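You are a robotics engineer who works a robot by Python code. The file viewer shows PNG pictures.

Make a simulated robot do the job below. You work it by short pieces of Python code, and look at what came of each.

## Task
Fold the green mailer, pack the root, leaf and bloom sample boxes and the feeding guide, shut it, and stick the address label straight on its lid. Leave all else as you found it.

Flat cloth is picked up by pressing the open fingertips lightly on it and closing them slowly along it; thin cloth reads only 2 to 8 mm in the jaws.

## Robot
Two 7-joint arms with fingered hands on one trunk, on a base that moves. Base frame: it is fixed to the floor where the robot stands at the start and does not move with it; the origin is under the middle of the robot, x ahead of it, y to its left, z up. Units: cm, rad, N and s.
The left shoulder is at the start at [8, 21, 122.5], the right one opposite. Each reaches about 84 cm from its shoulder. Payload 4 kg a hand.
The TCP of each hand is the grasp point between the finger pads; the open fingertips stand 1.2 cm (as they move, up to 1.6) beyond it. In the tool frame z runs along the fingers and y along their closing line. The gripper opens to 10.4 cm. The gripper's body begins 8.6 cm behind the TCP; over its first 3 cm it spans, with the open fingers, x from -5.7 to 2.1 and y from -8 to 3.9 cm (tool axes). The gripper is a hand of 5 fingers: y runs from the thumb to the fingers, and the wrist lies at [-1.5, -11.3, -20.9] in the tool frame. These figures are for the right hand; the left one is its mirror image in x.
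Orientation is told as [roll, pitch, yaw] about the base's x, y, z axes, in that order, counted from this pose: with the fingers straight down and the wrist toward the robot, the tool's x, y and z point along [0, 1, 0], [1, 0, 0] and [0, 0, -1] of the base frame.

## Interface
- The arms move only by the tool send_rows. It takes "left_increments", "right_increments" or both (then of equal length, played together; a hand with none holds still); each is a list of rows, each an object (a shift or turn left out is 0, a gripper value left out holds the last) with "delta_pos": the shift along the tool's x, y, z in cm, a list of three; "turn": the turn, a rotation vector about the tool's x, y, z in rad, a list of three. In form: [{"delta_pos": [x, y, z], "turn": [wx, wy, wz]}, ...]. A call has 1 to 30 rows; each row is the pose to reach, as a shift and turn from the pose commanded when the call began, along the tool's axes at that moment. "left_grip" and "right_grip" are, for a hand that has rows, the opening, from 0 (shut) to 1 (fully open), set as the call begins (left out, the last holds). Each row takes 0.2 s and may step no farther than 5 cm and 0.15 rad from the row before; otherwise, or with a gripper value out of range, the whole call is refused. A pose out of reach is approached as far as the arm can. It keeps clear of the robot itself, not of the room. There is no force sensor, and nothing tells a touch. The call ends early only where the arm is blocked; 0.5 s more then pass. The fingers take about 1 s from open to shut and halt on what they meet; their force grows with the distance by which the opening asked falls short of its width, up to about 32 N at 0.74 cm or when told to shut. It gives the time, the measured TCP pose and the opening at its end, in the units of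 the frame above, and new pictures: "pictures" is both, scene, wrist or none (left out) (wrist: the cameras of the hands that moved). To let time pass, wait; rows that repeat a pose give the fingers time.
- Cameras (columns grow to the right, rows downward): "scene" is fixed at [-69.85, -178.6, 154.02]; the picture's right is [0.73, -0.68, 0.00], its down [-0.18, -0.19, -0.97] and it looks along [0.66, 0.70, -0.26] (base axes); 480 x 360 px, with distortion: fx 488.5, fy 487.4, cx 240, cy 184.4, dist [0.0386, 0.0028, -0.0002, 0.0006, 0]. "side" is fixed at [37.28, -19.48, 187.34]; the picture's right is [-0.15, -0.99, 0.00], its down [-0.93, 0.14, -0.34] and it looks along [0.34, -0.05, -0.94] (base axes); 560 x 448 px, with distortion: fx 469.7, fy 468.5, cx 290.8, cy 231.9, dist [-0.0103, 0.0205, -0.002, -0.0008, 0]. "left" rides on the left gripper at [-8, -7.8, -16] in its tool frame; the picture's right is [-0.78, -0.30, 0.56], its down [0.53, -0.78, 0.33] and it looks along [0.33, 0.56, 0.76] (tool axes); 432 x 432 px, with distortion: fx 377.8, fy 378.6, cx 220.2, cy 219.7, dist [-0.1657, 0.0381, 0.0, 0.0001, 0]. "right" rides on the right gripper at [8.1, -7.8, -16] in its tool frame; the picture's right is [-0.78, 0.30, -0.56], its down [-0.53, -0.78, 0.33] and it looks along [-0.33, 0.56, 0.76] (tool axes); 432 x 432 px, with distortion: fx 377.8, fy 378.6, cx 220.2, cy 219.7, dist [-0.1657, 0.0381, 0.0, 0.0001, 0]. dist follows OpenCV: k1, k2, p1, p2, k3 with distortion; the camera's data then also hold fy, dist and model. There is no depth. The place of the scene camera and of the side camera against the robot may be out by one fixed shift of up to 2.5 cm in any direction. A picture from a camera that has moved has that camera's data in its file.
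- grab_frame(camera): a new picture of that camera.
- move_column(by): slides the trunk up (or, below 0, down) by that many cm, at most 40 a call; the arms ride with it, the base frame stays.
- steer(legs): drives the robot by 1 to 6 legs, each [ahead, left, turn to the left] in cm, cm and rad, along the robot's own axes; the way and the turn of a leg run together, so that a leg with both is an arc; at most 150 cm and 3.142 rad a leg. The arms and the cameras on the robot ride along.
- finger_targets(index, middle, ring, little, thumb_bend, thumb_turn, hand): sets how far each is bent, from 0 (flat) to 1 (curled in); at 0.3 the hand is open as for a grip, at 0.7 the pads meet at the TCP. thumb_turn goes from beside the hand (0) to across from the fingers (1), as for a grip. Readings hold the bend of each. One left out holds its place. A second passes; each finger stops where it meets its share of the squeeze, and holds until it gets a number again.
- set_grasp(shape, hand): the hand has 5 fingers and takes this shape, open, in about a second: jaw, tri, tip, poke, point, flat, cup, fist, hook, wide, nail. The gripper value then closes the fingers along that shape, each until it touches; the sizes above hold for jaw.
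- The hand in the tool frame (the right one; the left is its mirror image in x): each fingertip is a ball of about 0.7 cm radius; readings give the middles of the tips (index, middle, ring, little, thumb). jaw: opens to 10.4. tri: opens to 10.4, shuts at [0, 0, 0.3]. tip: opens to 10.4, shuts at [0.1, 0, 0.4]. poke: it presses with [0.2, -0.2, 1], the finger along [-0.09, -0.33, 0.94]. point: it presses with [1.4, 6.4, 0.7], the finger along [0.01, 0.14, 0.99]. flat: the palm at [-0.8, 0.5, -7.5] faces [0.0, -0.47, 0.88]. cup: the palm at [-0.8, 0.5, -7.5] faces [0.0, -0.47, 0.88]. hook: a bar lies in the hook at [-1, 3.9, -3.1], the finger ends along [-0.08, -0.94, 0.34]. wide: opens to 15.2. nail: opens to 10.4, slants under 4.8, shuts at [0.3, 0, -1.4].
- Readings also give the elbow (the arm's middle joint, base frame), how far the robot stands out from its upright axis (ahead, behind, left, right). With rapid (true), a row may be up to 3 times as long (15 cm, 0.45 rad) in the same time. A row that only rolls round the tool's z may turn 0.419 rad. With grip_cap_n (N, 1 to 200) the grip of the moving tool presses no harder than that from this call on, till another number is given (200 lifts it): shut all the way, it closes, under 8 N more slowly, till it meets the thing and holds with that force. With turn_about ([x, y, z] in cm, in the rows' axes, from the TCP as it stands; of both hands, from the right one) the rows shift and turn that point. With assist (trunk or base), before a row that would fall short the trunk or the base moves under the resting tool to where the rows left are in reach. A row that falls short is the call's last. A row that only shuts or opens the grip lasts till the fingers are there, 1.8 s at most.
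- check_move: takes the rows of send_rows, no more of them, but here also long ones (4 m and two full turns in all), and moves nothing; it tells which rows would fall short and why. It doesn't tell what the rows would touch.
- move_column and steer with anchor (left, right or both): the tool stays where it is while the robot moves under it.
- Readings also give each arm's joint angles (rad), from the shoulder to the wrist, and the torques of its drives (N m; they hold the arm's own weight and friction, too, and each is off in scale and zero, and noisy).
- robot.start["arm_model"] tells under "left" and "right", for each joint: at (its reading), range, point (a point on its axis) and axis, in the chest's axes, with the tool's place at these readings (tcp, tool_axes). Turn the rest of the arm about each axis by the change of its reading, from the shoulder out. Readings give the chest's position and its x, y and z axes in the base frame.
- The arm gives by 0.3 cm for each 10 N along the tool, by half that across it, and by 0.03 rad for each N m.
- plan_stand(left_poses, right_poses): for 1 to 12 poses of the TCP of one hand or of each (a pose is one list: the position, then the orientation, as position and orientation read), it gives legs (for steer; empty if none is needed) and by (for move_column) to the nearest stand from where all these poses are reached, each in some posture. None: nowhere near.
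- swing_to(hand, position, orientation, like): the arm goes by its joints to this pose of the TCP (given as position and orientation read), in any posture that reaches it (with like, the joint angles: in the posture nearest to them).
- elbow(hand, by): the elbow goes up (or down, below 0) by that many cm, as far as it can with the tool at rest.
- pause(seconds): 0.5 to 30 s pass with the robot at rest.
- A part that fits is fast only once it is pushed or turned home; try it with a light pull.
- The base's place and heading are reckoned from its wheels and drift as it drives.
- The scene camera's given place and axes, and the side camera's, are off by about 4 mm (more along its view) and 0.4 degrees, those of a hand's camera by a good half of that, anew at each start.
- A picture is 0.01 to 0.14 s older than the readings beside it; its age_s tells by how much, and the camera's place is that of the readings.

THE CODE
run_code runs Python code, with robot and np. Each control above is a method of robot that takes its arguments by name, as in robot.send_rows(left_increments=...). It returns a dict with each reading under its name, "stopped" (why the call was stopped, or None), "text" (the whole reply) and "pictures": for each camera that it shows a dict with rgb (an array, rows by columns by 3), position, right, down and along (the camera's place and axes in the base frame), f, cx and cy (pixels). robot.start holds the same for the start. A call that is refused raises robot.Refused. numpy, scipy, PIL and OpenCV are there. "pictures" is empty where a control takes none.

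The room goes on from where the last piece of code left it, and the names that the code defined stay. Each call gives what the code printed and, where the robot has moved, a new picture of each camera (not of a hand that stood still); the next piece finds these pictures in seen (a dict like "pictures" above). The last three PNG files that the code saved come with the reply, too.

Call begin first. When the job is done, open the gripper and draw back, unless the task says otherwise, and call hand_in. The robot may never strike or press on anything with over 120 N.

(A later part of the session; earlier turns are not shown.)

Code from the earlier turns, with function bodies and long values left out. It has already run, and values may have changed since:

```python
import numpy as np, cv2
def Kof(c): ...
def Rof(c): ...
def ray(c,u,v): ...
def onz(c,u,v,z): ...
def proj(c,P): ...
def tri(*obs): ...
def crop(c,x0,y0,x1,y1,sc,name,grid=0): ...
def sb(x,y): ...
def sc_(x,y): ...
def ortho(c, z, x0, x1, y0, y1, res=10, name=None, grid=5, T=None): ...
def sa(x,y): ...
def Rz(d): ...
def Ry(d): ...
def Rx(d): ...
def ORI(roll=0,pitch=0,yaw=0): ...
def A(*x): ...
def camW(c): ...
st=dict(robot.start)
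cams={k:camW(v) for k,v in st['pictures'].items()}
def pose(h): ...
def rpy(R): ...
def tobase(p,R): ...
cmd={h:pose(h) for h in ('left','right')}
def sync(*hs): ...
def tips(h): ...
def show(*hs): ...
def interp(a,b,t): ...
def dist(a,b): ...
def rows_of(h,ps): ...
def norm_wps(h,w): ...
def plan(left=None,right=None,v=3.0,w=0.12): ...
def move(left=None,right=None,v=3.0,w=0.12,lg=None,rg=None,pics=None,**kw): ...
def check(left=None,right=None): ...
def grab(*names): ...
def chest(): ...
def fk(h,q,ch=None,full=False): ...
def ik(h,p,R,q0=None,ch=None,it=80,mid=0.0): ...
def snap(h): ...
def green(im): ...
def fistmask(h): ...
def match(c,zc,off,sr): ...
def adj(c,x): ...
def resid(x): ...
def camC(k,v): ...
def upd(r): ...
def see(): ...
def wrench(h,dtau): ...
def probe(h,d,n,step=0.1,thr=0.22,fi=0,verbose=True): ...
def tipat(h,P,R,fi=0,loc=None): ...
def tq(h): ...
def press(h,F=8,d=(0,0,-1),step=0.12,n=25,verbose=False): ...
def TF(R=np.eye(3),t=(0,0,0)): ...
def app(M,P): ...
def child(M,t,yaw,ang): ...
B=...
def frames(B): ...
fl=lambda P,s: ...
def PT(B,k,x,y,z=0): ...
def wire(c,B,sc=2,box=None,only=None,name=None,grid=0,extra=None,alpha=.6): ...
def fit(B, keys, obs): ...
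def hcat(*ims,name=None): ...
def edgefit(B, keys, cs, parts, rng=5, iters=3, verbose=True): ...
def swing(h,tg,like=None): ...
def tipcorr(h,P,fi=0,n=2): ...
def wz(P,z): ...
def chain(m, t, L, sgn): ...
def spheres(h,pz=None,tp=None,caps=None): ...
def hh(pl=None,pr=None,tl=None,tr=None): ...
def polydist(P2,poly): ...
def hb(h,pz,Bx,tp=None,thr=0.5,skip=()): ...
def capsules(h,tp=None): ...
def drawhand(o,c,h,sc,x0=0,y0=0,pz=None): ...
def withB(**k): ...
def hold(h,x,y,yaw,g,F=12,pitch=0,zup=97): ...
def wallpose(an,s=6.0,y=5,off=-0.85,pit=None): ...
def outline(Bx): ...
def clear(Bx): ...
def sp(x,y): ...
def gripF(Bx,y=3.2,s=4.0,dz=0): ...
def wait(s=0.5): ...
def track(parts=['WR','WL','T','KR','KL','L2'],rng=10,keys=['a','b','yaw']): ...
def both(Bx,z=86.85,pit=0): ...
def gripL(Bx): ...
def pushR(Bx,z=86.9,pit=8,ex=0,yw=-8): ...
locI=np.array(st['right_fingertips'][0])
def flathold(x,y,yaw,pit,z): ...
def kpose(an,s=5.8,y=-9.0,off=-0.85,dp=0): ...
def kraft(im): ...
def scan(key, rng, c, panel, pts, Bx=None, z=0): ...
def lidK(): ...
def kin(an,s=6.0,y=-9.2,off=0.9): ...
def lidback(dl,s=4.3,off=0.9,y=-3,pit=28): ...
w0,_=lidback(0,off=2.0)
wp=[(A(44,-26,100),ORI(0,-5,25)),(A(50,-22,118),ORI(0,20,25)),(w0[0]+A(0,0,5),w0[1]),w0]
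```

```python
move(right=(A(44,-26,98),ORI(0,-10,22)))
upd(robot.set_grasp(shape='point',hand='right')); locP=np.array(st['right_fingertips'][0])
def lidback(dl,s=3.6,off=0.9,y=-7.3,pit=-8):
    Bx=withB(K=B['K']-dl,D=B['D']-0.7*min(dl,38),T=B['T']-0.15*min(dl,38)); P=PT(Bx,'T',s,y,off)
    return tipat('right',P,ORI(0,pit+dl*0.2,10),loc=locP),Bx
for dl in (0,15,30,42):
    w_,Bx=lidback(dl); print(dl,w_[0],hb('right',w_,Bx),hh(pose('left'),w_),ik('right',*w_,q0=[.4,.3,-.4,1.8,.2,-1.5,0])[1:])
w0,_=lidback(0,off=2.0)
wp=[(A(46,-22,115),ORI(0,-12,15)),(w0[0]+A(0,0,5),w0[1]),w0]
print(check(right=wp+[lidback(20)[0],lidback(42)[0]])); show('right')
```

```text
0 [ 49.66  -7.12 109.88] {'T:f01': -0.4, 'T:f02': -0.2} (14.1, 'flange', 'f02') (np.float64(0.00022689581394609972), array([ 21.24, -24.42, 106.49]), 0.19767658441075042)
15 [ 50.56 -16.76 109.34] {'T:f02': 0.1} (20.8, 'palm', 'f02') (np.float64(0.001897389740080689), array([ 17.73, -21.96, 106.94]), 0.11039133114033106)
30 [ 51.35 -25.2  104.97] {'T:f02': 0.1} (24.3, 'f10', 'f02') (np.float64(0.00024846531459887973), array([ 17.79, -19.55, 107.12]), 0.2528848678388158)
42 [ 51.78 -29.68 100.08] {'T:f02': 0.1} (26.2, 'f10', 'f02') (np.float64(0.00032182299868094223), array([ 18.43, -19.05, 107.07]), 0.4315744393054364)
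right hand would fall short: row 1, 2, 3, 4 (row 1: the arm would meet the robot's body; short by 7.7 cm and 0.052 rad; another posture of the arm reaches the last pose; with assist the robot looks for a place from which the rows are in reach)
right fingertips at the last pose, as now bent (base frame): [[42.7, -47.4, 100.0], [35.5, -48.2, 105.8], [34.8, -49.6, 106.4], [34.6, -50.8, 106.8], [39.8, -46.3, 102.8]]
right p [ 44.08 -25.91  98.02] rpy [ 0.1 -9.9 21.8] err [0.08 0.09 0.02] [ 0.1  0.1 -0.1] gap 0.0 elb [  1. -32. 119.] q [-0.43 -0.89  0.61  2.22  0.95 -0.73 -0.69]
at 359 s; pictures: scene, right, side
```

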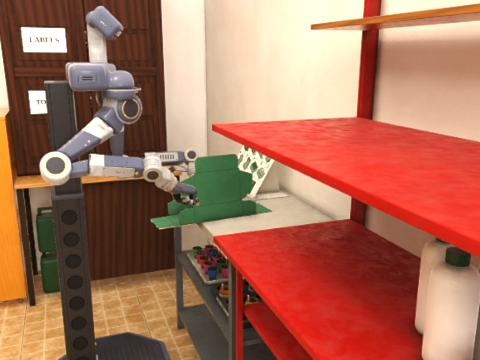

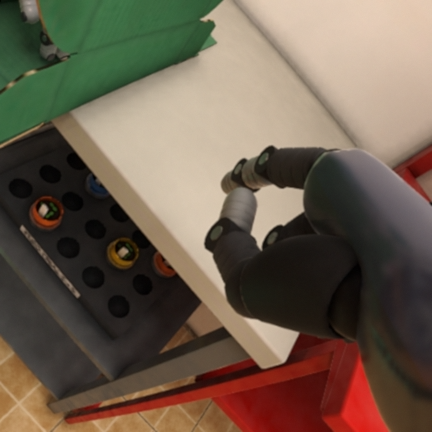

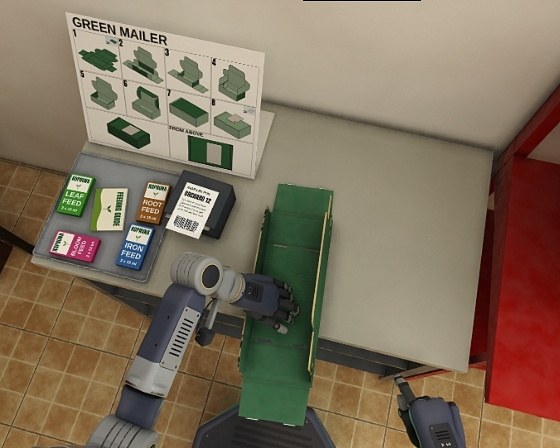

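```python
move(left=cmd['left'][0]+A(0,0.5,10),v=1.5)
upd(robot.set_grasp(shape='jaw',hand='left'))
B['F']=84
p,R=gripF(B,y=3.0); move(left=[(wz(p,99),R)],lg=0.45,pics='wrist'); track(['L2','L','R2'],6)
print('F',scan('F',np.arange(60,110,.25),cams['left'],'F',[(7.1,2),(7.1,10)])); B['F']=scan('F',np.arange(60,110,.25),cams['left'],'F',[(7.1,2),(7.1,10)])[0]
move(left=gripF(B,y=3.0),v=1.5); move(left=cmd['left'],lg=0.0,grip_cap_n=14); wait()
Bx=withB(a=73,b=-2.5,yaw=-87)
move(left=[gripF(B,y=3,dz=0.2),gripF(Bx,y=3,dz=0.2),gripF(Bx,y=3)],v=1); move(left=cmd['left'],lg=0.45); wait()
B.update(Bx); track(['L2','L','R2'],14)
move(left=cmd['left'][0]+A(0,0,9),v=2,pics='wrist'); grab('side'); print(lidK())
hcat(wire(cams['side'],B,2.6,(200,120,420,410)),wire(cams['left'],B,1.7),name='a.png'); show()
```

```text
{'a': 62.3, 'b': 0.31, 'yaw': -84.47} n 109 med 0.31
F (82.6, 0.68)
{'a': 73.65, 'b': -2.67, 'yaw': -81.58} n 115 med 0.27
(93.3, 0.72)
left p [75.27  5.01 99.38] rpy [ -0.2   0.2 -87.2] err [-0.33 -0.22  0.11] [ 0.2  0.2 -0.2] gap 4.69 elb [ 46.  18. 117.] q [-0.01  0.91 -0.06  0.72  0.69 -1.56 -1.44]
right p [ 44.12 -25.93  97.97] rpy [ 0.2 -9.8 21.8] err [ 0.12  0.07 -0.03] [ 0.1  0.3 -0.1] gap 0.0 elb [  1. -32. 119.] q [-0.42 -0.89  0.61  2.22  0.95 -0.73 -0.69]
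at 374 s; pictures: scene, left, side, a.png
```

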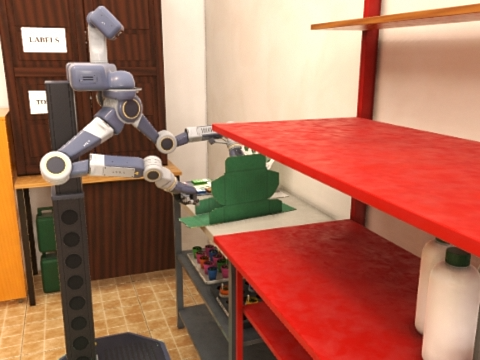

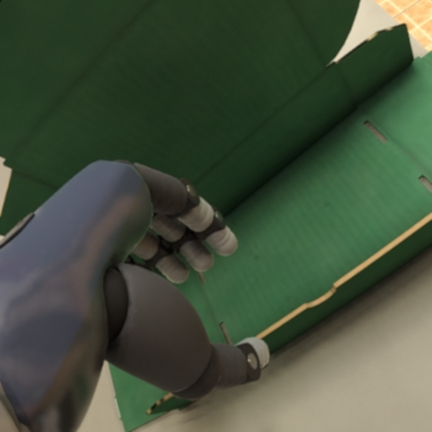

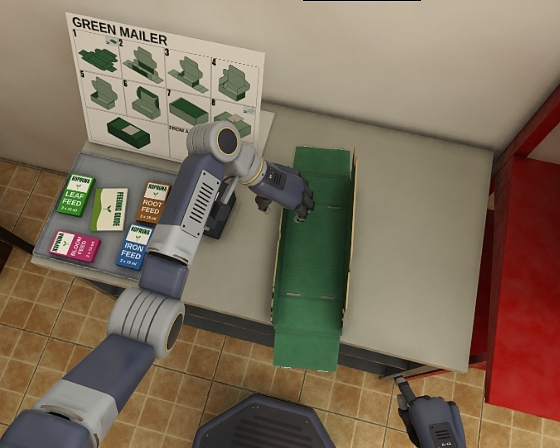

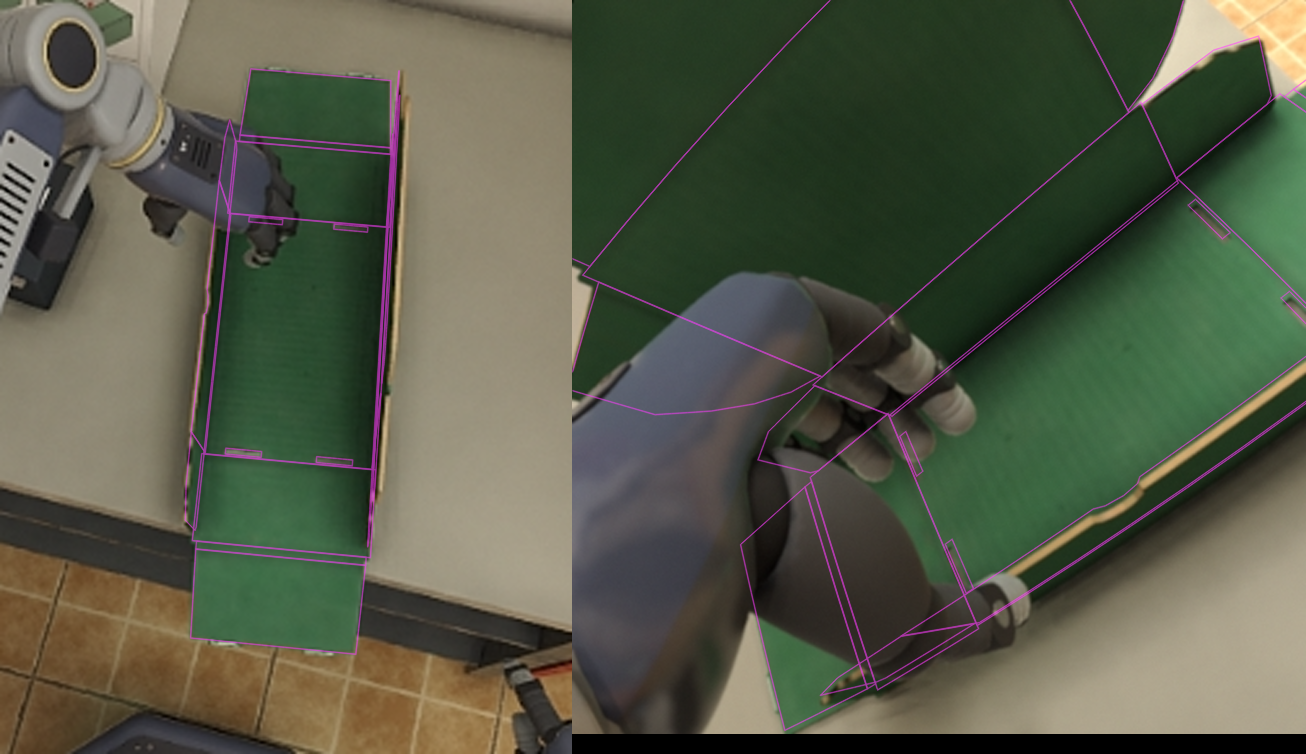

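```python
B['K']=93.5
def clear(Bx):
    P=outline(Bx);o={}
    for nm,lo,hi in (('printer',(70.8,17.8,86),(82.5,32,93.5)),('shelf',(49,-200,80),(110,-40.5,95)),('card',(87,15,86),(107,60,116))):
        o[nm]=round(float(np.linalg.norm(np.maximum(np.maximum(np.array(lo)-P,P-np.array(hi)),0),axis=1).min()),1)
    return o
move(right=(A(42,-33,102),ORI(0,-5,22)))
move(left=gripF(B,y=3.0),v=1.5); move(left=cmd['left'],lg=0.0,grip_cap_n=20); wait()
def carry(steps,h='left',grip=None,parts=['L2','L','R2'],tol=8):
    grip=grip or (lambda Bx: gripF(Bx,y=3,dz=0.25)); prev=(B['a'],B['b'],B['yaw']); d=np.zeros(3)
    for s_ in steps:
        W=[]
        for t in (.01,.33,.66,1):
            a,b,y=np.array(prev)+(np.array(s_)-np.array(prev))*t; W.append(grip(withB(a=a,b=b,yaw=y)))
        ok=move(**{h:W},v=1.0,w=0.06); prev=s_; B.update(a=a+d[0],b=b+d[1],yaw=y+d[2]); track(parts,12); d=A(B['a'],B['b'],B['yaw'])-s_
        print(clear(B))
        if not ok or abs(d[2])>tol: print('off plan');break
carry([(68,-7,-78),(65,-10.5,-65),(63,-11,-48),(61.5,-11,-30),(60.5,-10.5,-14),(60,-10,-2)])
hcat(wire(cams['side'],B,2.4,(190,140,480,410)),name='a.png'); show()
```

```text
{'a': 69.86, 'b': -8.32, 'yaw': -71.42} n 81 med 0.54
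{'printer': 13.3, 'shelf': 17.8, 'card': 8.9}
{'a': 66.4, 'b': -10.29, 'yaw': -55.47} n 107 med 0.38
{'printer': 8.2, 'shelf': 10.1, 'card': 6.0}
off plan
left p [64.34 -2.38 90.53] rpy [  0.    0.  -65.2] err [-0.17 -0.03  0.01] [ 0.   0.  -0.2] gap 0.01 elb [ 32.  17. 107.] q [-0.21  0.35 -0.07  1.28  0.53 -1.22 -0.92]
right p [ 42.01 -33.   101.86] rpy [ 0.2 -4.9 21.7] err [ 0.01 -0.   -0.14] [ 0.2  0.2 -0.3] gap 0.0 elb [  1. -32. 118.] q [-0.45 -0.89  1.02  2.24  1.22 -1.08 -0.78]
at 385 s; pictures: scene, right, left, side, a.png
```

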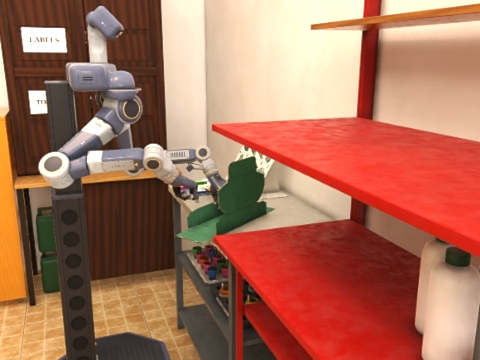

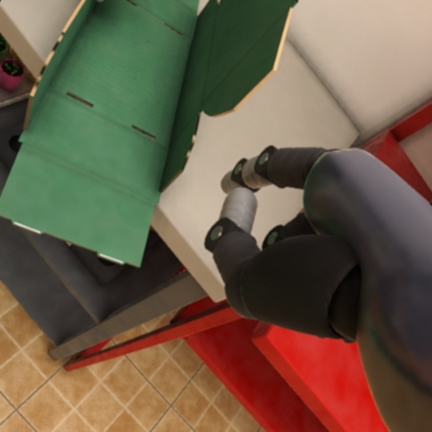

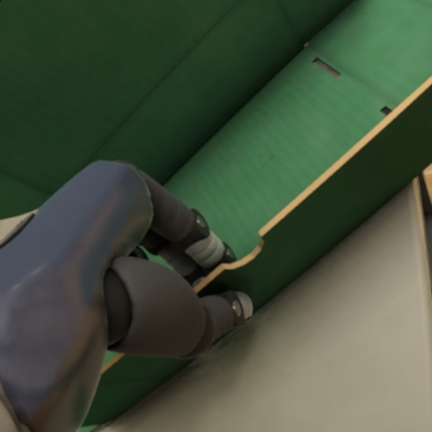

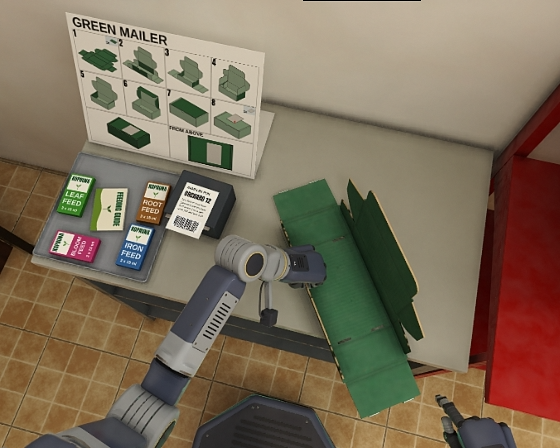

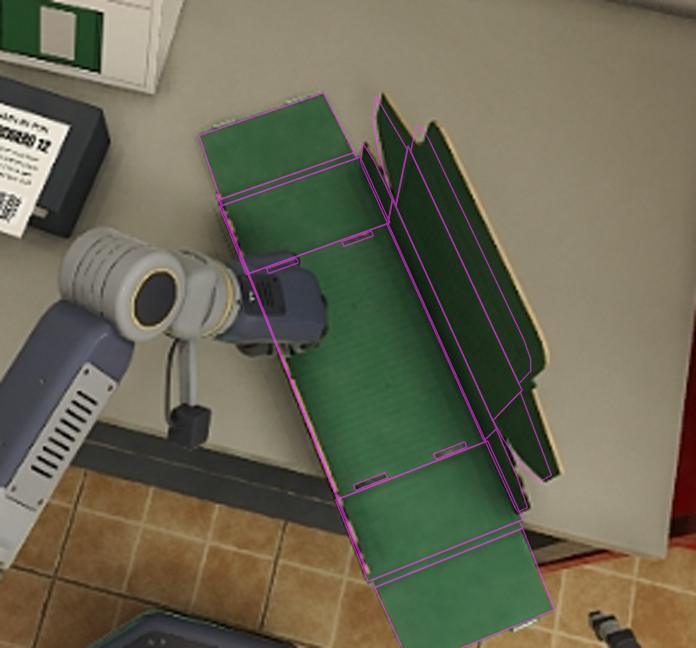

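```python
def rigid(h,Bref):
    M=frames(dict(Bref,pitch=0,roll=0,z=86.3))['base'];p,R=cmd[h];pl=app(np.linalg.inv(M),p)[0];Rl=M[:3,:3].T@R
    def g(Bx): N=frames(dict(Bx,pitch=0,roll=0,z=86.3))['base']; return (app(N,pl)[0],N[:3,:3]@Rl)
    return g
carry([(64,-11,-42),(62,-11,-27),(61,-10.5,-13),(60,-10,0)],grip=rigid('left',B))
move(left=cmd['left'][0]+A(0,0,-0.25)); move(left=cmd['left'],lg=0.5); wait(); move(left=cmd['left'][0]+A(0,0,8),v=2,pics='wrist')
track(['L2','R2'],6); print('K',lidK(),'F',scan('F',np.arange(60,110,.25),cams['left'],'F',[(7.1,2),(7.1,10)]))
hcat(wire(cams['side'],B,2.4,(190,140,480,410)),wire(cams['left'],B,1.5),name='a.png'); show()
```

```text
{'a': 63.81, 'b': -10.95, 'yaw': -43.12} n 113 med 0.29
{'printer': 5.4, 'shelf': 6.2, 'card': 8.9}
{'a': 61.74, 'b': -11.13, 'yaw': -28.95} n 108 med 0.46
{'printer': 3.8, 'shelf': 3.5, 'card': 9.6}
{'a': 61.38, 'b': -11.87, 'yaw': -17.33} n 95 med 0.73
{'printer': 5.4, 'shelf': 2.0, 'card': 12.4}
{'a': 59.6, 'b': -10.46, 'yaw': -3.1} n 105 med 0.33
{'printer': 4.3, 'shelf': 3.8, 'card': 19.5}
{'a': 59.58, 'b': -10.43, 'yaw': -2.88} n 95 med 0.30
K (91.4, 0.68) F (83.8, 0.84)
left p [52.11 -7.14 98.28] rpy [-0.1 -0.2 -9.6] err [-0.28 -0.09  0.01] [-0.1 -0.2 -0.1] gap 5.07 elb [ 26.  19. 106.] q [-0.6   0.11 -0.33  1.84 -0.41 -1.47  0.72]
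right p [ 41.97 -33.03 101.86] rpy [ 0.2 -4.9 21.7] err [-0.03 -0.03 -0.14] [ 0.2  0.2 -0.3] gap 0.0 elb [  1. -32. 118.] q [-0.45 -0.89  1.02  2.24  1.22 -1.08 -0.78]
at 397 s; pictures: scene, left, side, a.png
```

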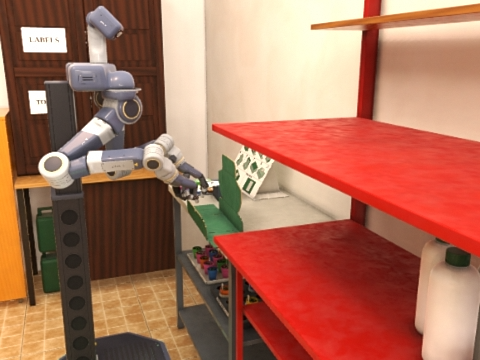

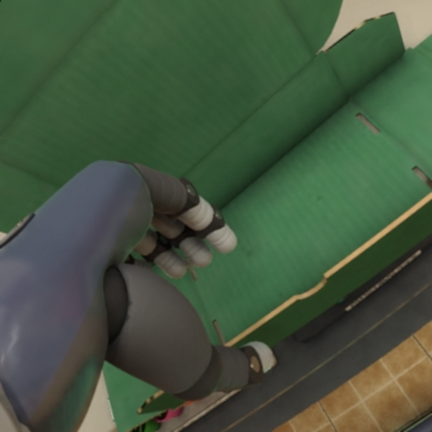

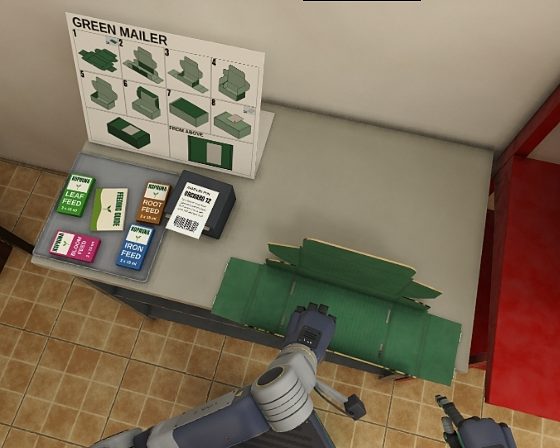

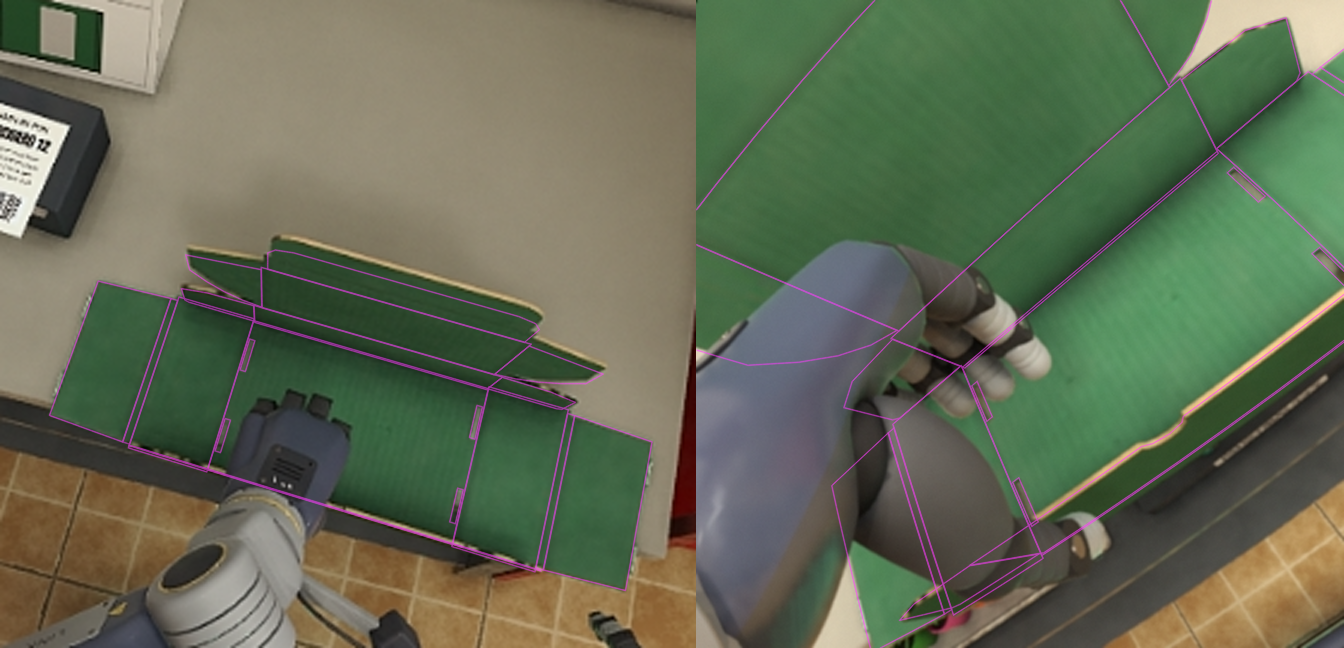

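```python
B['K']=92.3;B['F']=83
R=ORI(0,0,B['yaw']-82); P=PT(B,'base',-0.3,5.0)
move(left=cmd['left'],lg=0.55)
print(hb('left',(wz(P,87.3),R),withB(F=127)),ik('left',wz(P,87.3),R)[1:])
move(left=(A(52,0,100),ORI(0,0,-45)))
hold('left',-0.3,5.0,-82,0.55,F=13,zup=99)
def kin(an,s=6.0,y=-5.5,off=0.85):
    P=PT(withB(K=an),'K',s,y,off); return tipat('right',P,ORI(0,-6,B['yaw']+12),loc=locP)
w0=kin(92,off=2.2); wp=[(A(50,-24,104),ORI(0,-6,15)),(w0[0]+A(0,0,9),w0[1]),w0]
for w_ in wp: print(hb('right',w_,B),hh(pose('left'),w_))
for an in (92,70,48): print(an,hb('right',kin(an),withB(K=an)),hh(pose('left'),kin(an)))
print(check(right=wp+[kin(70),kin(48)]))
```

```text
{'base:f02': -0.3, 'base:f12': -0.3, 'base:f22': 0.2, 'base:t2': -0.2, 'F:t0': 0.4} (np.float64(0.0028639402967484406), array([ 32.07,  17.08, 107.63]), 0.7476588915561271)
left pressed [-1.5  0.9 14.8] steps 10 tips z [87.21 87.08 87.56 88.82 87.2 ] cmd [59.53 -5.42 86.59]
{} (14.5, 'palm', 'f02')
{'D:f01': 0.4} (8.4, 'palm', 'f02')
{} (4.0, 'f20', 'f02')
92 {'K:f01': 0.0, 'K:f02': -0.2, 'D:f00': 0.2, 'D:f01': -0.5, 'D:f02': -0.4} (4.5, 'f20', 'f02')
70 {'K:f02': 0.0, 'D:f01': 0.3, 'D:f02': 0.2} (4.7, 'f10', 't1')
48 {'K:f02': 0.0} (4.8, 'f20', 't1')
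every row is in reach
right fingertips at the last pose, as now bent (base frame): [[58.0, -42.1, 91.3], [50.2, -42.7, 96.2], [49.5, -44.0, 96.8], [49.2, -45.2, 97.2], [54.8, -40.9, 93.7]]
at 408 s; pictures: scene, left, side
```

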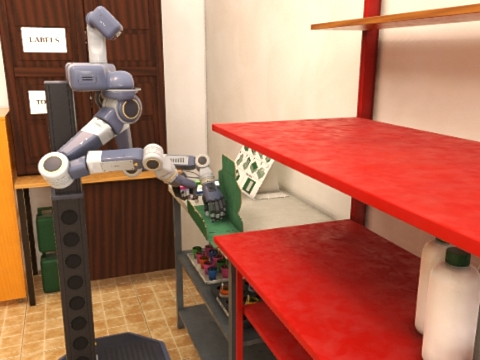

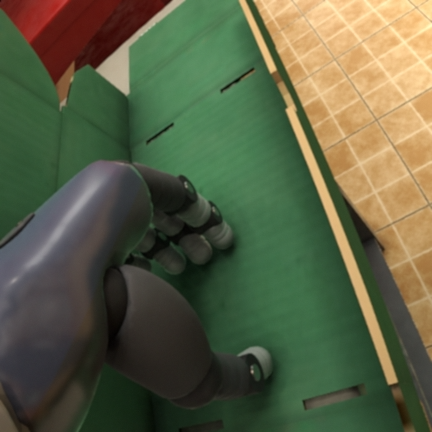

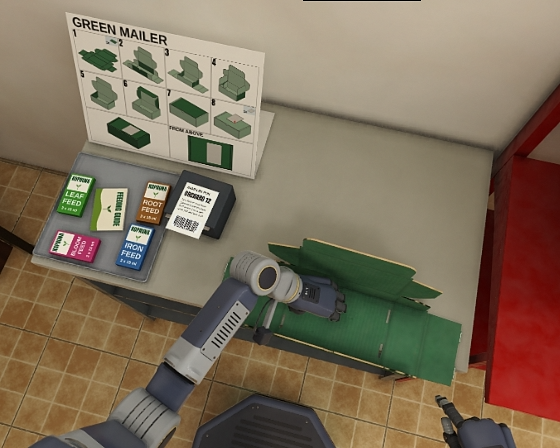

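```python
def wingK(): 
    c=cams['side']; return scan('K',np.arange(40,130,.25),c,'WR',[(1,12.75),(6,11.0)]),lidK()
move(right=wp,v=2.5)
def trial(to):
    move(right=[kin(an) for an in np.linspace(90,to,5)],v=0.7); grab('side'); m=wingK()
    move(right=[kin(an) for an in np.linspace(to,90,5)]+[w0],v=0.7); wait(1); track(['R2','R','FR'],5); print('pushed to',m,'rests',wingK())
trial(68)
```

```text
{'a': 59.73, 'b': -10.47, 'yaw': -3.34} n 52 med 0.47
pushed to ((65.3, 0.35), (65.9, 0.44)) rests ((78.4, 0.48), (81.6, 0.57))
at 417 s; pictures: scene, right, left, side
```

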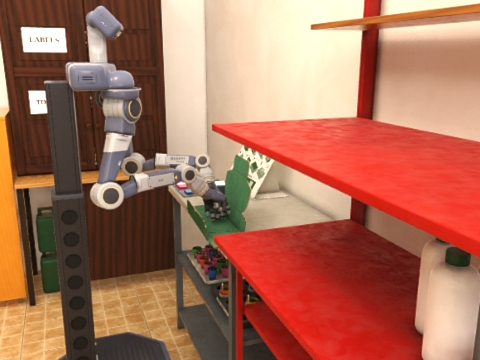

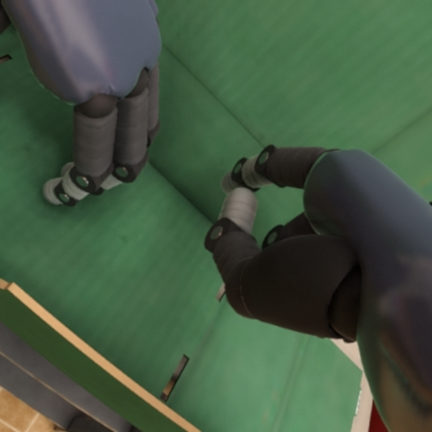

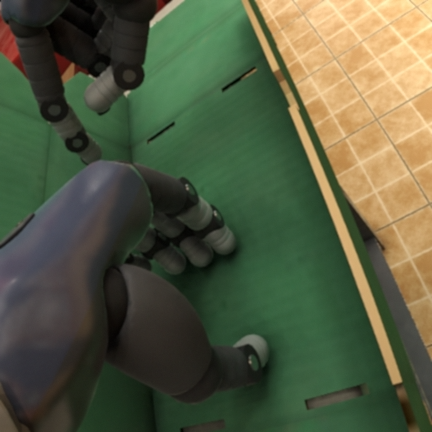

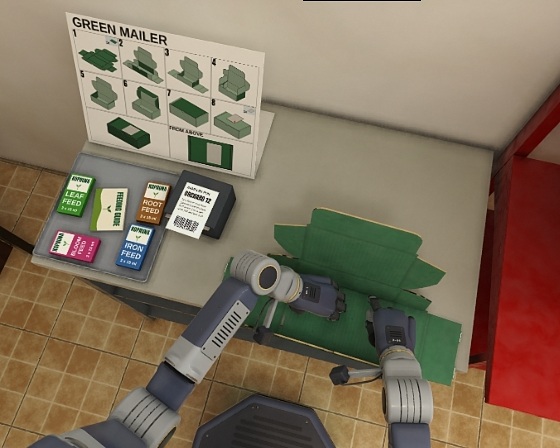

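```python
B['K']=81
def fout(an,s=5.7,y=4.5,off=-0.85):
    P=PT(withB(F=an),'F',s,y,off); return tipat('right',P,ORI(0,-14+0.2*(an-85),B['yaw']+20),loc=locP)
w0=fout(83,off=-2.2); wp=[(cmd['right'][0]+A(-1,0,6),cmd['right'][1]),(w0[0]+A(0,-1,6),w0[1]),w0]
for an in (85,110,132): print(an,hb('right',fout(an),withB(F=an)),hh(pose('left'),fout(an)))
print(check(right=wp+[fout(100),fout(130)]))
def meF(): return scan('F',np.arange(60,140,.25),cams['left'],'F',[(7.1,-8),(7.1,-1.5)])
if move(right=wp,v=2):
    move(right=[fout(an) for an in (90,100,110,120,129)],v=0.7); grab('left'); track(['R2','R','L2'],5); print('pushed',meF()); i1=cams['left'];b1=withB(F=meF()[0])
    move(right=[fout(an) for an in (115,100,88)]+[w0],v=0.7); wait(1); grab('left'); track(['R2','R','L2'],5); print('rests',meF(),wingK()); B['F']=meF()[0]
    hcat(wire(i1,b1,1.3),wire(cams['left'],B,1.3),wire(cams['side'],B,2.2,(190,170,480,420)),name='a.png')
```

```text
85 {'F:f01': -0.0, 'F:f02': -0.2} (7.6, 'f00', 'f02')
110 {'F:f02': 0.0} (5.5, 'f00', 'f02')
132 {'F:f02': 0.0} (3.8, 'f00', 'f02')
every row is in reach
right fingertips at the last pose, as now bent (base frame): [[45.5, -35.0, 91.2], [37.9, -36.6, 96.3], [37.4, -38.0, 96.8], [37.2, -39.2, 97.2], [42.2, -34.2, 93.6]]
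{'a': 59.57, 'b': -10.45, 'yaw': -2.71} n 68 med 0.29
pushed (72.4, 1.0)
{'a': 59.59, 'b': -10.43, 'yaw': -2.65} n 83 med 0.26
rests (75.0, 1.0) ((78.1, 0.48), (78.4, 0.59))
at 427 s; pictures: scene, right, side, a.png
```

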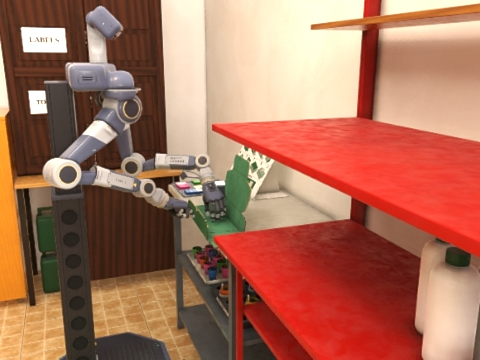

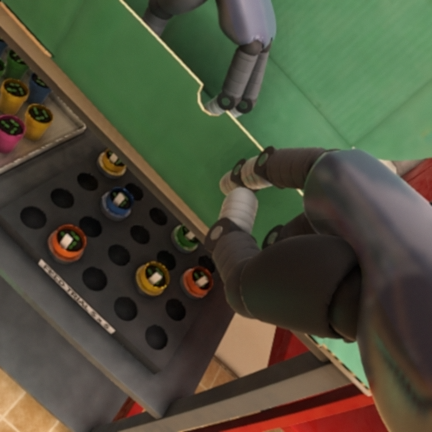

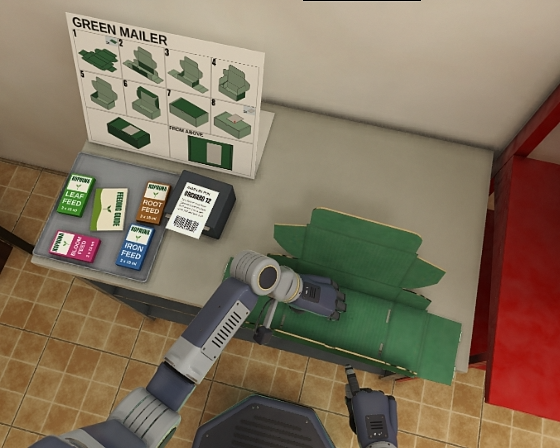

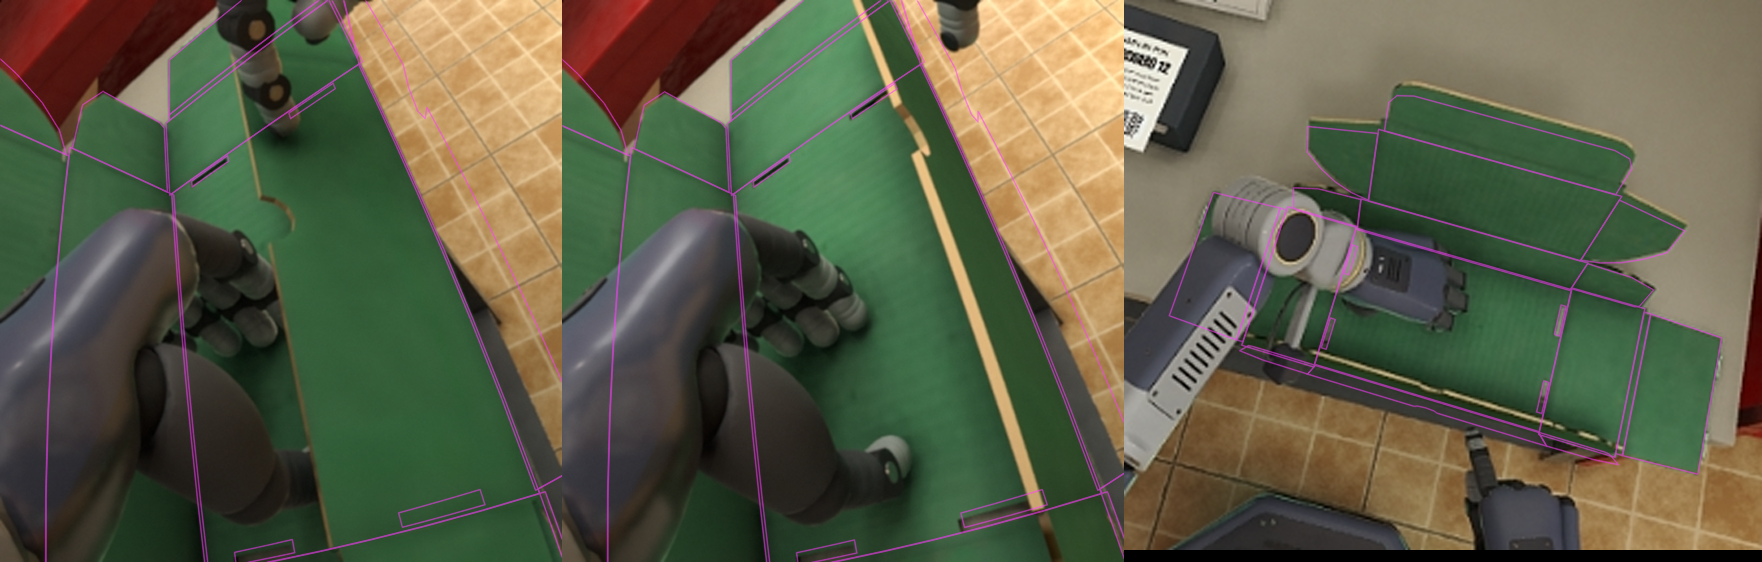

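```python
B['K']=78.3
for c in (cams['left'],cams['side']): print(scan('F',np.arange(86,110,.25),c,'F',[(7.1,-8),(7.1,-1.5)]))
print(scan('F',np.arange(110,140,.25),i1,'F',[(7.1,-8),(7.1,-1.5)]))
B['F']=scan('F',np.arange(86,110,.25),cams['left'],'F',[(7.1,-8),(7.1,-1.5)])[0]
def earF(an,h='right',u=5.0,s=4.3,off=-0.85,yw=None,pit=0,loc=None):
    k='FR' if h=='right' else 'FL'; sg=1 if h=='right' else -1
    P=PT(withB(**{k:an}),k,u,-sg*s,off); return tipat(h,P,ORI(0,pit,B['yaw']+sg*(yw if yw is not None else 25+an*0.62)),loc=locP if loc is None else loc)
for an in (0,30,60,90,110,125): print(an,hb('right',earF(an,pit=-8),withB(FR=an)),hh(pose('left'),earF(an,pit=-8)),ik('right',*earF(an,pit=-8),q0=[.4,.3,-.4,1.8,.2,-1.5,0])[1:])
```

```text
(92.7, 1.0)
(91.8, 0.38)
(131.7, 0.35)
0 {'FR:f01': -0.2, 'FR:f02': -0.1} (15.6, 'f00', 'f01') (np.float64(0.00933667741863018), array([ 13.59, -13.78, 109.65]), 0.6907678081388777)
30 {'FR:f01': -0.2, 'FR:f02': -0.1} (14.3, 'f00', 'f01') (np.float64(0.00027666095584503737), array([ 20.03, -19.2 , 106.9 ]), 0.4600215576455229)
60 {'FR:f01': -0.2, 'FR:f02': -0.1} (12.2, 'f00', 'f01') (np.float64(0.003165621319318923), array([ 24.63, -24.77, 106.54]), 0.33616045783279014)
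90 {'FR:f01': -0.3, 'FR:f02': -0.2} (9.6, 'f00', 'f01') (np.float64(0.015899424909384646), array([ 28.92, -29.14, 107.62]), 0.2766418750457176)
110 {'FR:f01': -0.3, 'FR:f02': -0.2} (7.9, 'f00', 'f01') (np.float64(0.00019026508786202767), array([ 31.83, -30.99, 108.79]), 0.2473812267887816)
125 {'FR:f01': -0.3, 'FR:f02': -0.2} (6.8, 'f00', 'f01') (np.float64(0.000974756948723808), array([ 33.94, -31.75, 109.76]), 0.22394724997512006)
at 427 s; pictures: none, as the robot has not moved
```

```python
def meF(lo=80,hi=100): return scan('F',np.arange(lo,hi,.25),cams['left'],'F',[(7.1,-7),(7.1,-1.5)]),scan('F',np.arange(lo,hi,.25),cams['side'],'F',[(7.1,-6),(7.1,-1.5)])
def fin(an,s=6.0,y=5.5,off=0.85):
    P=PT(withB(F=an),'F',s,y,off); return tipat('right',P,ORI(0,14,B['yaw']+25),loc=locP)
w0=fin(92,off=2.0); wp=[(cmd['right'][0]+A(0,0,6),cmd['right'][1]),(w0[0]+A(0,0,5),w0[1]),w0]
for an in (92,72): print(an,hb('right',fin(an),withB(F=an)),hh(pose('left'),fin(an)))
print(check(right=wp+[fin(72)]))
if move(right=wp,v=2):
    move(right=[fin(an) for an in (90,80,72)],v=0.6); grab('left','side'); print('pushed',meF(60,86)); i1=cams['left']
    move(right=[fin(88),w0],v=0.7); wait(1); grab('left'); track(['R2','R','L2'],5); print('rests',meF(84,100),wingK()); B['F']=meF(84,100)[0][0]
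    hcat(wire(i1,withB(F=72),1.3),wire(cams['left'],B,1.3),wire(cams['side'],B,2.2,(190,170,480,420)),name='a.png')
```

```text
92 {'F:f02': -0.0} (5.9, 'f00', 'f01')
72 {'F:f02': -0.0} (7.4, 'f00', 'f01')
every row is in reach
right fingertips at the last pose, as now bent (base frame): [[41.3, -34.1, 92.2], [35.9, -36.5, 99.4], [35.8, -38.0, 100.1], [35.9, -39.2, 100.5], [38.9, -33.7, 95.6]]
pushed ((69.3, 1.0), (62.1, 0.99))
{'a': 59.56, 'b': -10.44, 'yaw': -2.66} n 61 med 0.28
rests ((82.6, 0.0), (84.0, 0.09)) ((78.0, 0.48), (78.4, 0.57))
at 434 s; pictures: scene, right, side, a.png
```

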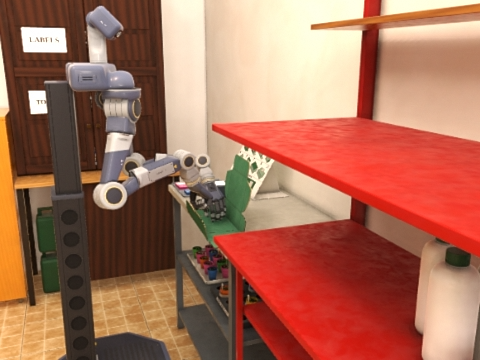

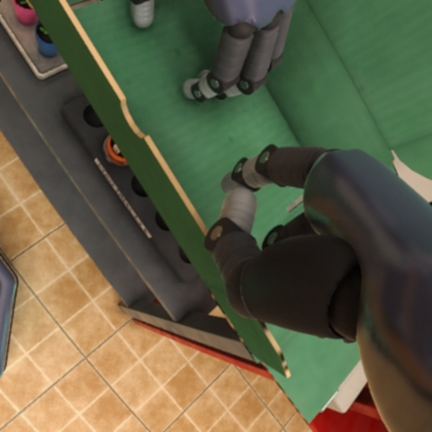

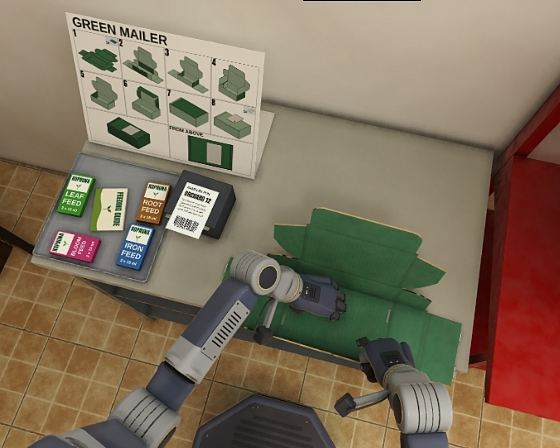

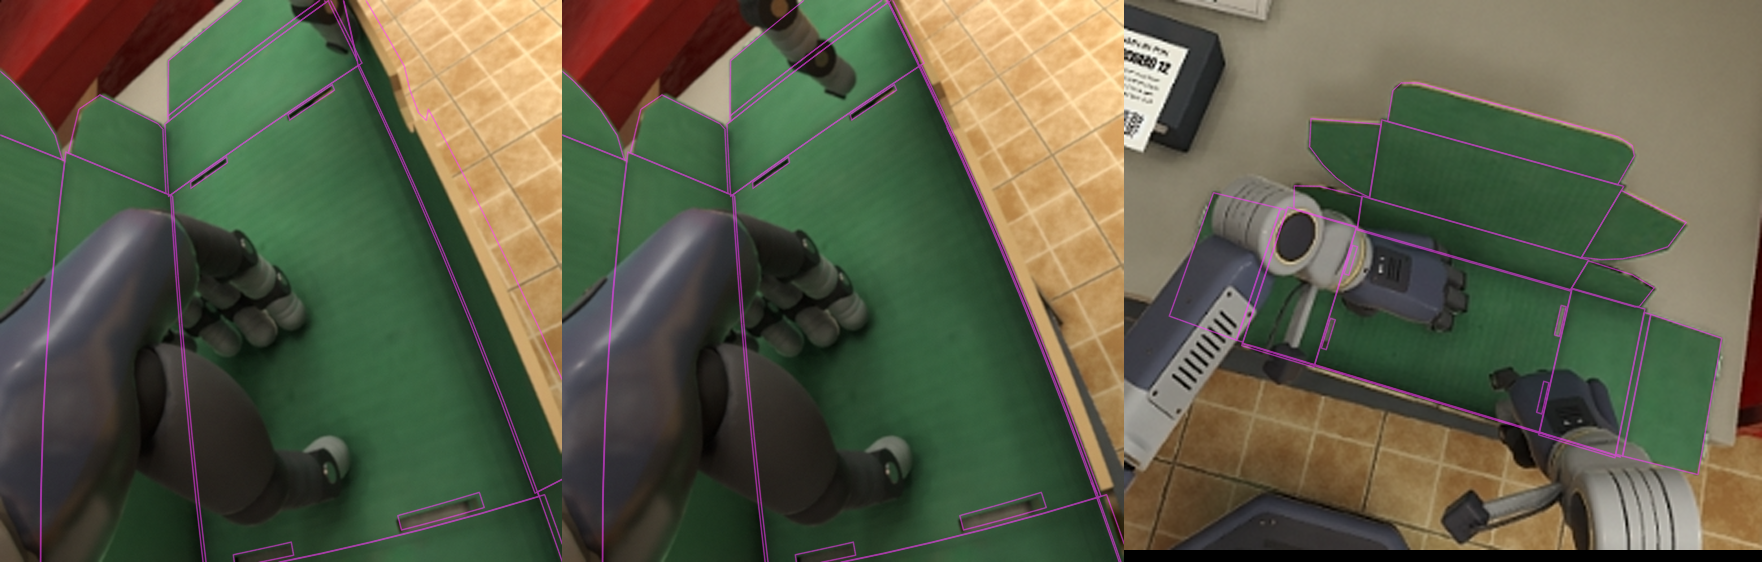

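```python
B['F']=81
def earF(an,h='right',u=5.0,s=4.3,off=-0.85,pit=-10,loc=None,Fa=88):
    k='FR' if h=='right' else 'FL'; sg=1 if h=='right' else -1
    P=PT(withB(F=Fa,**{k:an}),k,u,-sg*s,off); return tipat(h,P,ORI(0,pit,B['yaw']+sg*(25+an*0.55)),loc=np.array(locP)*[sg,1,1] if loc is None else loc)
w0=earF(0,off=-2.2,Fa=81); wp=[(cmd['right'][0]+A(0,0,5),cmd['right'][1]),(w0[0]+A(0,0,6),w0[1]),w0]
print(check(right=wp+[earF(60),earF(122)]))
if move(right=wp,v=2):
    move(right=[earF(an) for an in (0,15,30,45,60,75,90,105,115,123)],v=0.8,w=0.08); grab('left','side','right'); i1=cams['left'];i2=cams['side']
    move(right=[earF(an) for an in (110,95,80)]+[earF(65,off=-1.5)],v=0.8,w=0.08); wait(1); grab('left','right'); track(['R2','R','L2'],5)
    b1=withB(F=88,FR=123); B.update(F=88,FR=85)
    hcat(wire(i1,b1,1.3),wire(cams['left'],B,1.3),wire(cams['right'],B,1.3),name='a.png')
show()
```

```text
every row is in reach
right fingertips at the last pose, as now bent (base frame): [[44.8, -39.6, 90.7], [43.9, -47.7, 95.2], [45.1, -48.7, 95.7], [46.2, -49.2, 96.1], [43.0, -42.7, 92.9]]
{'a': 59.63, 'b': -10.39, 'yaw': -2.57} n 59 med 0.24
left p [59.66 -5.58 87.52] rpy [  0.3  -0.5 -84.8] err [ 0.13 -0.16  0.93] [-0.4 -0.4  0.1] gap 5.15 elb [ 32.  17. 107.] q [-0.27  0.34 -0.09  1.19  0.64 -1.26 -1.23]
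right p [ 53.43 -30.32  89.46] rpy [  0.  -10.1  58.1] err [-0.1   0.21 -0.18] [ 0.1 -0.   0. ] gap 0.0 elb [ 23. -25. 106.] q [ 1.27  0.12 -0.62  1.47  0.89 -1.64 -1.65]
at 450 s; pictures: scene, right, side, a.png
```

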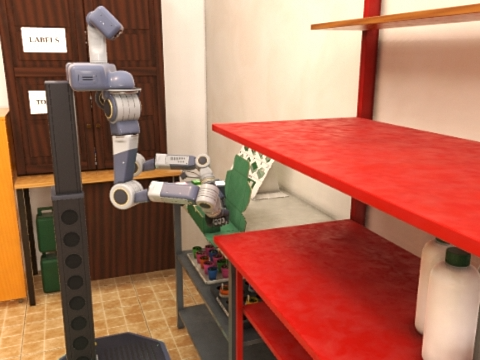

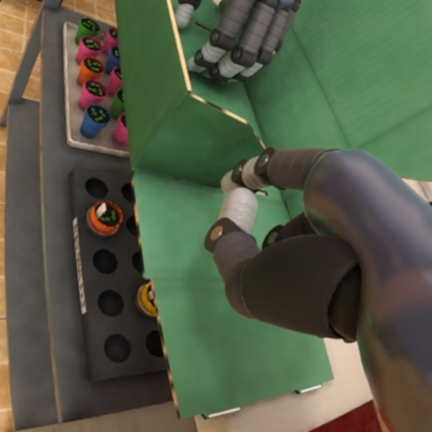

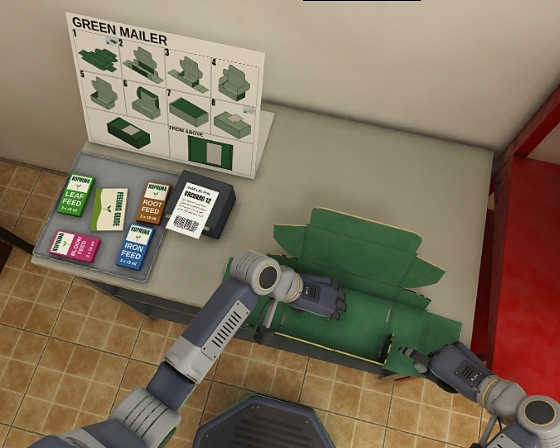

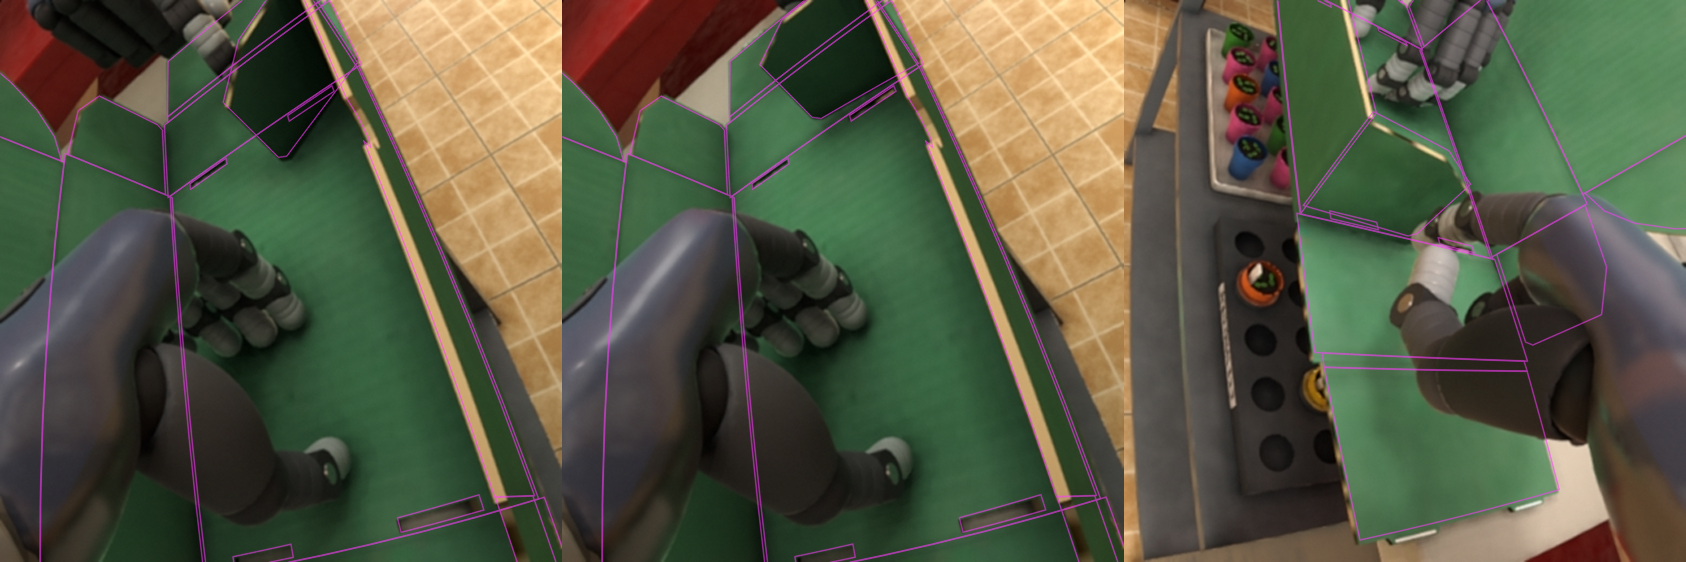

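```python
move(right=[cmd['right'][0]+A(0,-1,2),(A(55,-31,97),ORI(0,-5,55))],v=2)
upd(robot.finger_targets(index=0.05,hand='right')); locI=np.array(st['right_fingertips'][0]); print(locI)
def earK(an,yw,pit,h='right',u=5.0,s=4.0,off=-0.85,Ka=88,rol=0):
    k='KR' if h=='right' else 'KL'; sg=1 if h=='right' else -1
    P=PT(withB(K=Ka,**{k:an}),k,u,sg*s,off); return tipat(h,P,ORI(sg*rol,pit,B['yaw']+sg*yw),loc=locI*[sg,1,1])
def mind(h,pz,Bx,ign=(),thr=3): 
    d={k:v for k,v in hb(h,pz,Bx,thr=thr).items() if k not in ign}; 
    return min(d.items(),key=lambda x:x[1]) if d else ('none',thr)
for an in (0,30,60,90,123):
    out=[]
    for yw in (50,65,80,95,105):
        for pit in (0,12):
            w_=earK(an,yw,pit); out.append((yw,pit,mind('right',w_,withB(K=88,KR=an),('KR:f02','KR:f01'))))
    print(an,sorted(out,key=lambda x:-x[2][1])[:4])
```

```text
[ 1.11  8.97 -1.59]
0 [(105, 0, ('KR:f00', 2.0)), (95, 0, ('KR:f00', 1.9)), (105, 12, ('KR:f00', 1.9)), (95, 12, ('KR:f00', 1.8))]
30 [(105, 0, ('KR:f00', 2.5)), (95, 0, ('KR:f00', 2.4)), (80, 0, ('KR:f00', 2.1)), (95, 12, ('KR:f00', 2.1))]
60 [(95, 0, ('KR:f00', 2.7)), (105, 0, ('KR:f00', 2.7)), (80, 0, ('KR:f00', 2.6)), (65, 0, ('KR:f00', 2.4))]
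90 [(50, 12, ('FR:f01', 2.0)), (65, 12, ('FR:f01', 2.0)), (80, 0, ('FR:f02', 2.0)), (65, 0, ('FR:f01', 1.9))]
123 [(65, 0, ('FR:t2', 1.6)), (65, 12, ('WR:palm', 1.1)), (50, 0, ('FR:t2', 0.7)), (50, 12, ('FR:t2', 0.5))]
at 453 s; pictures: scene, right, side
```

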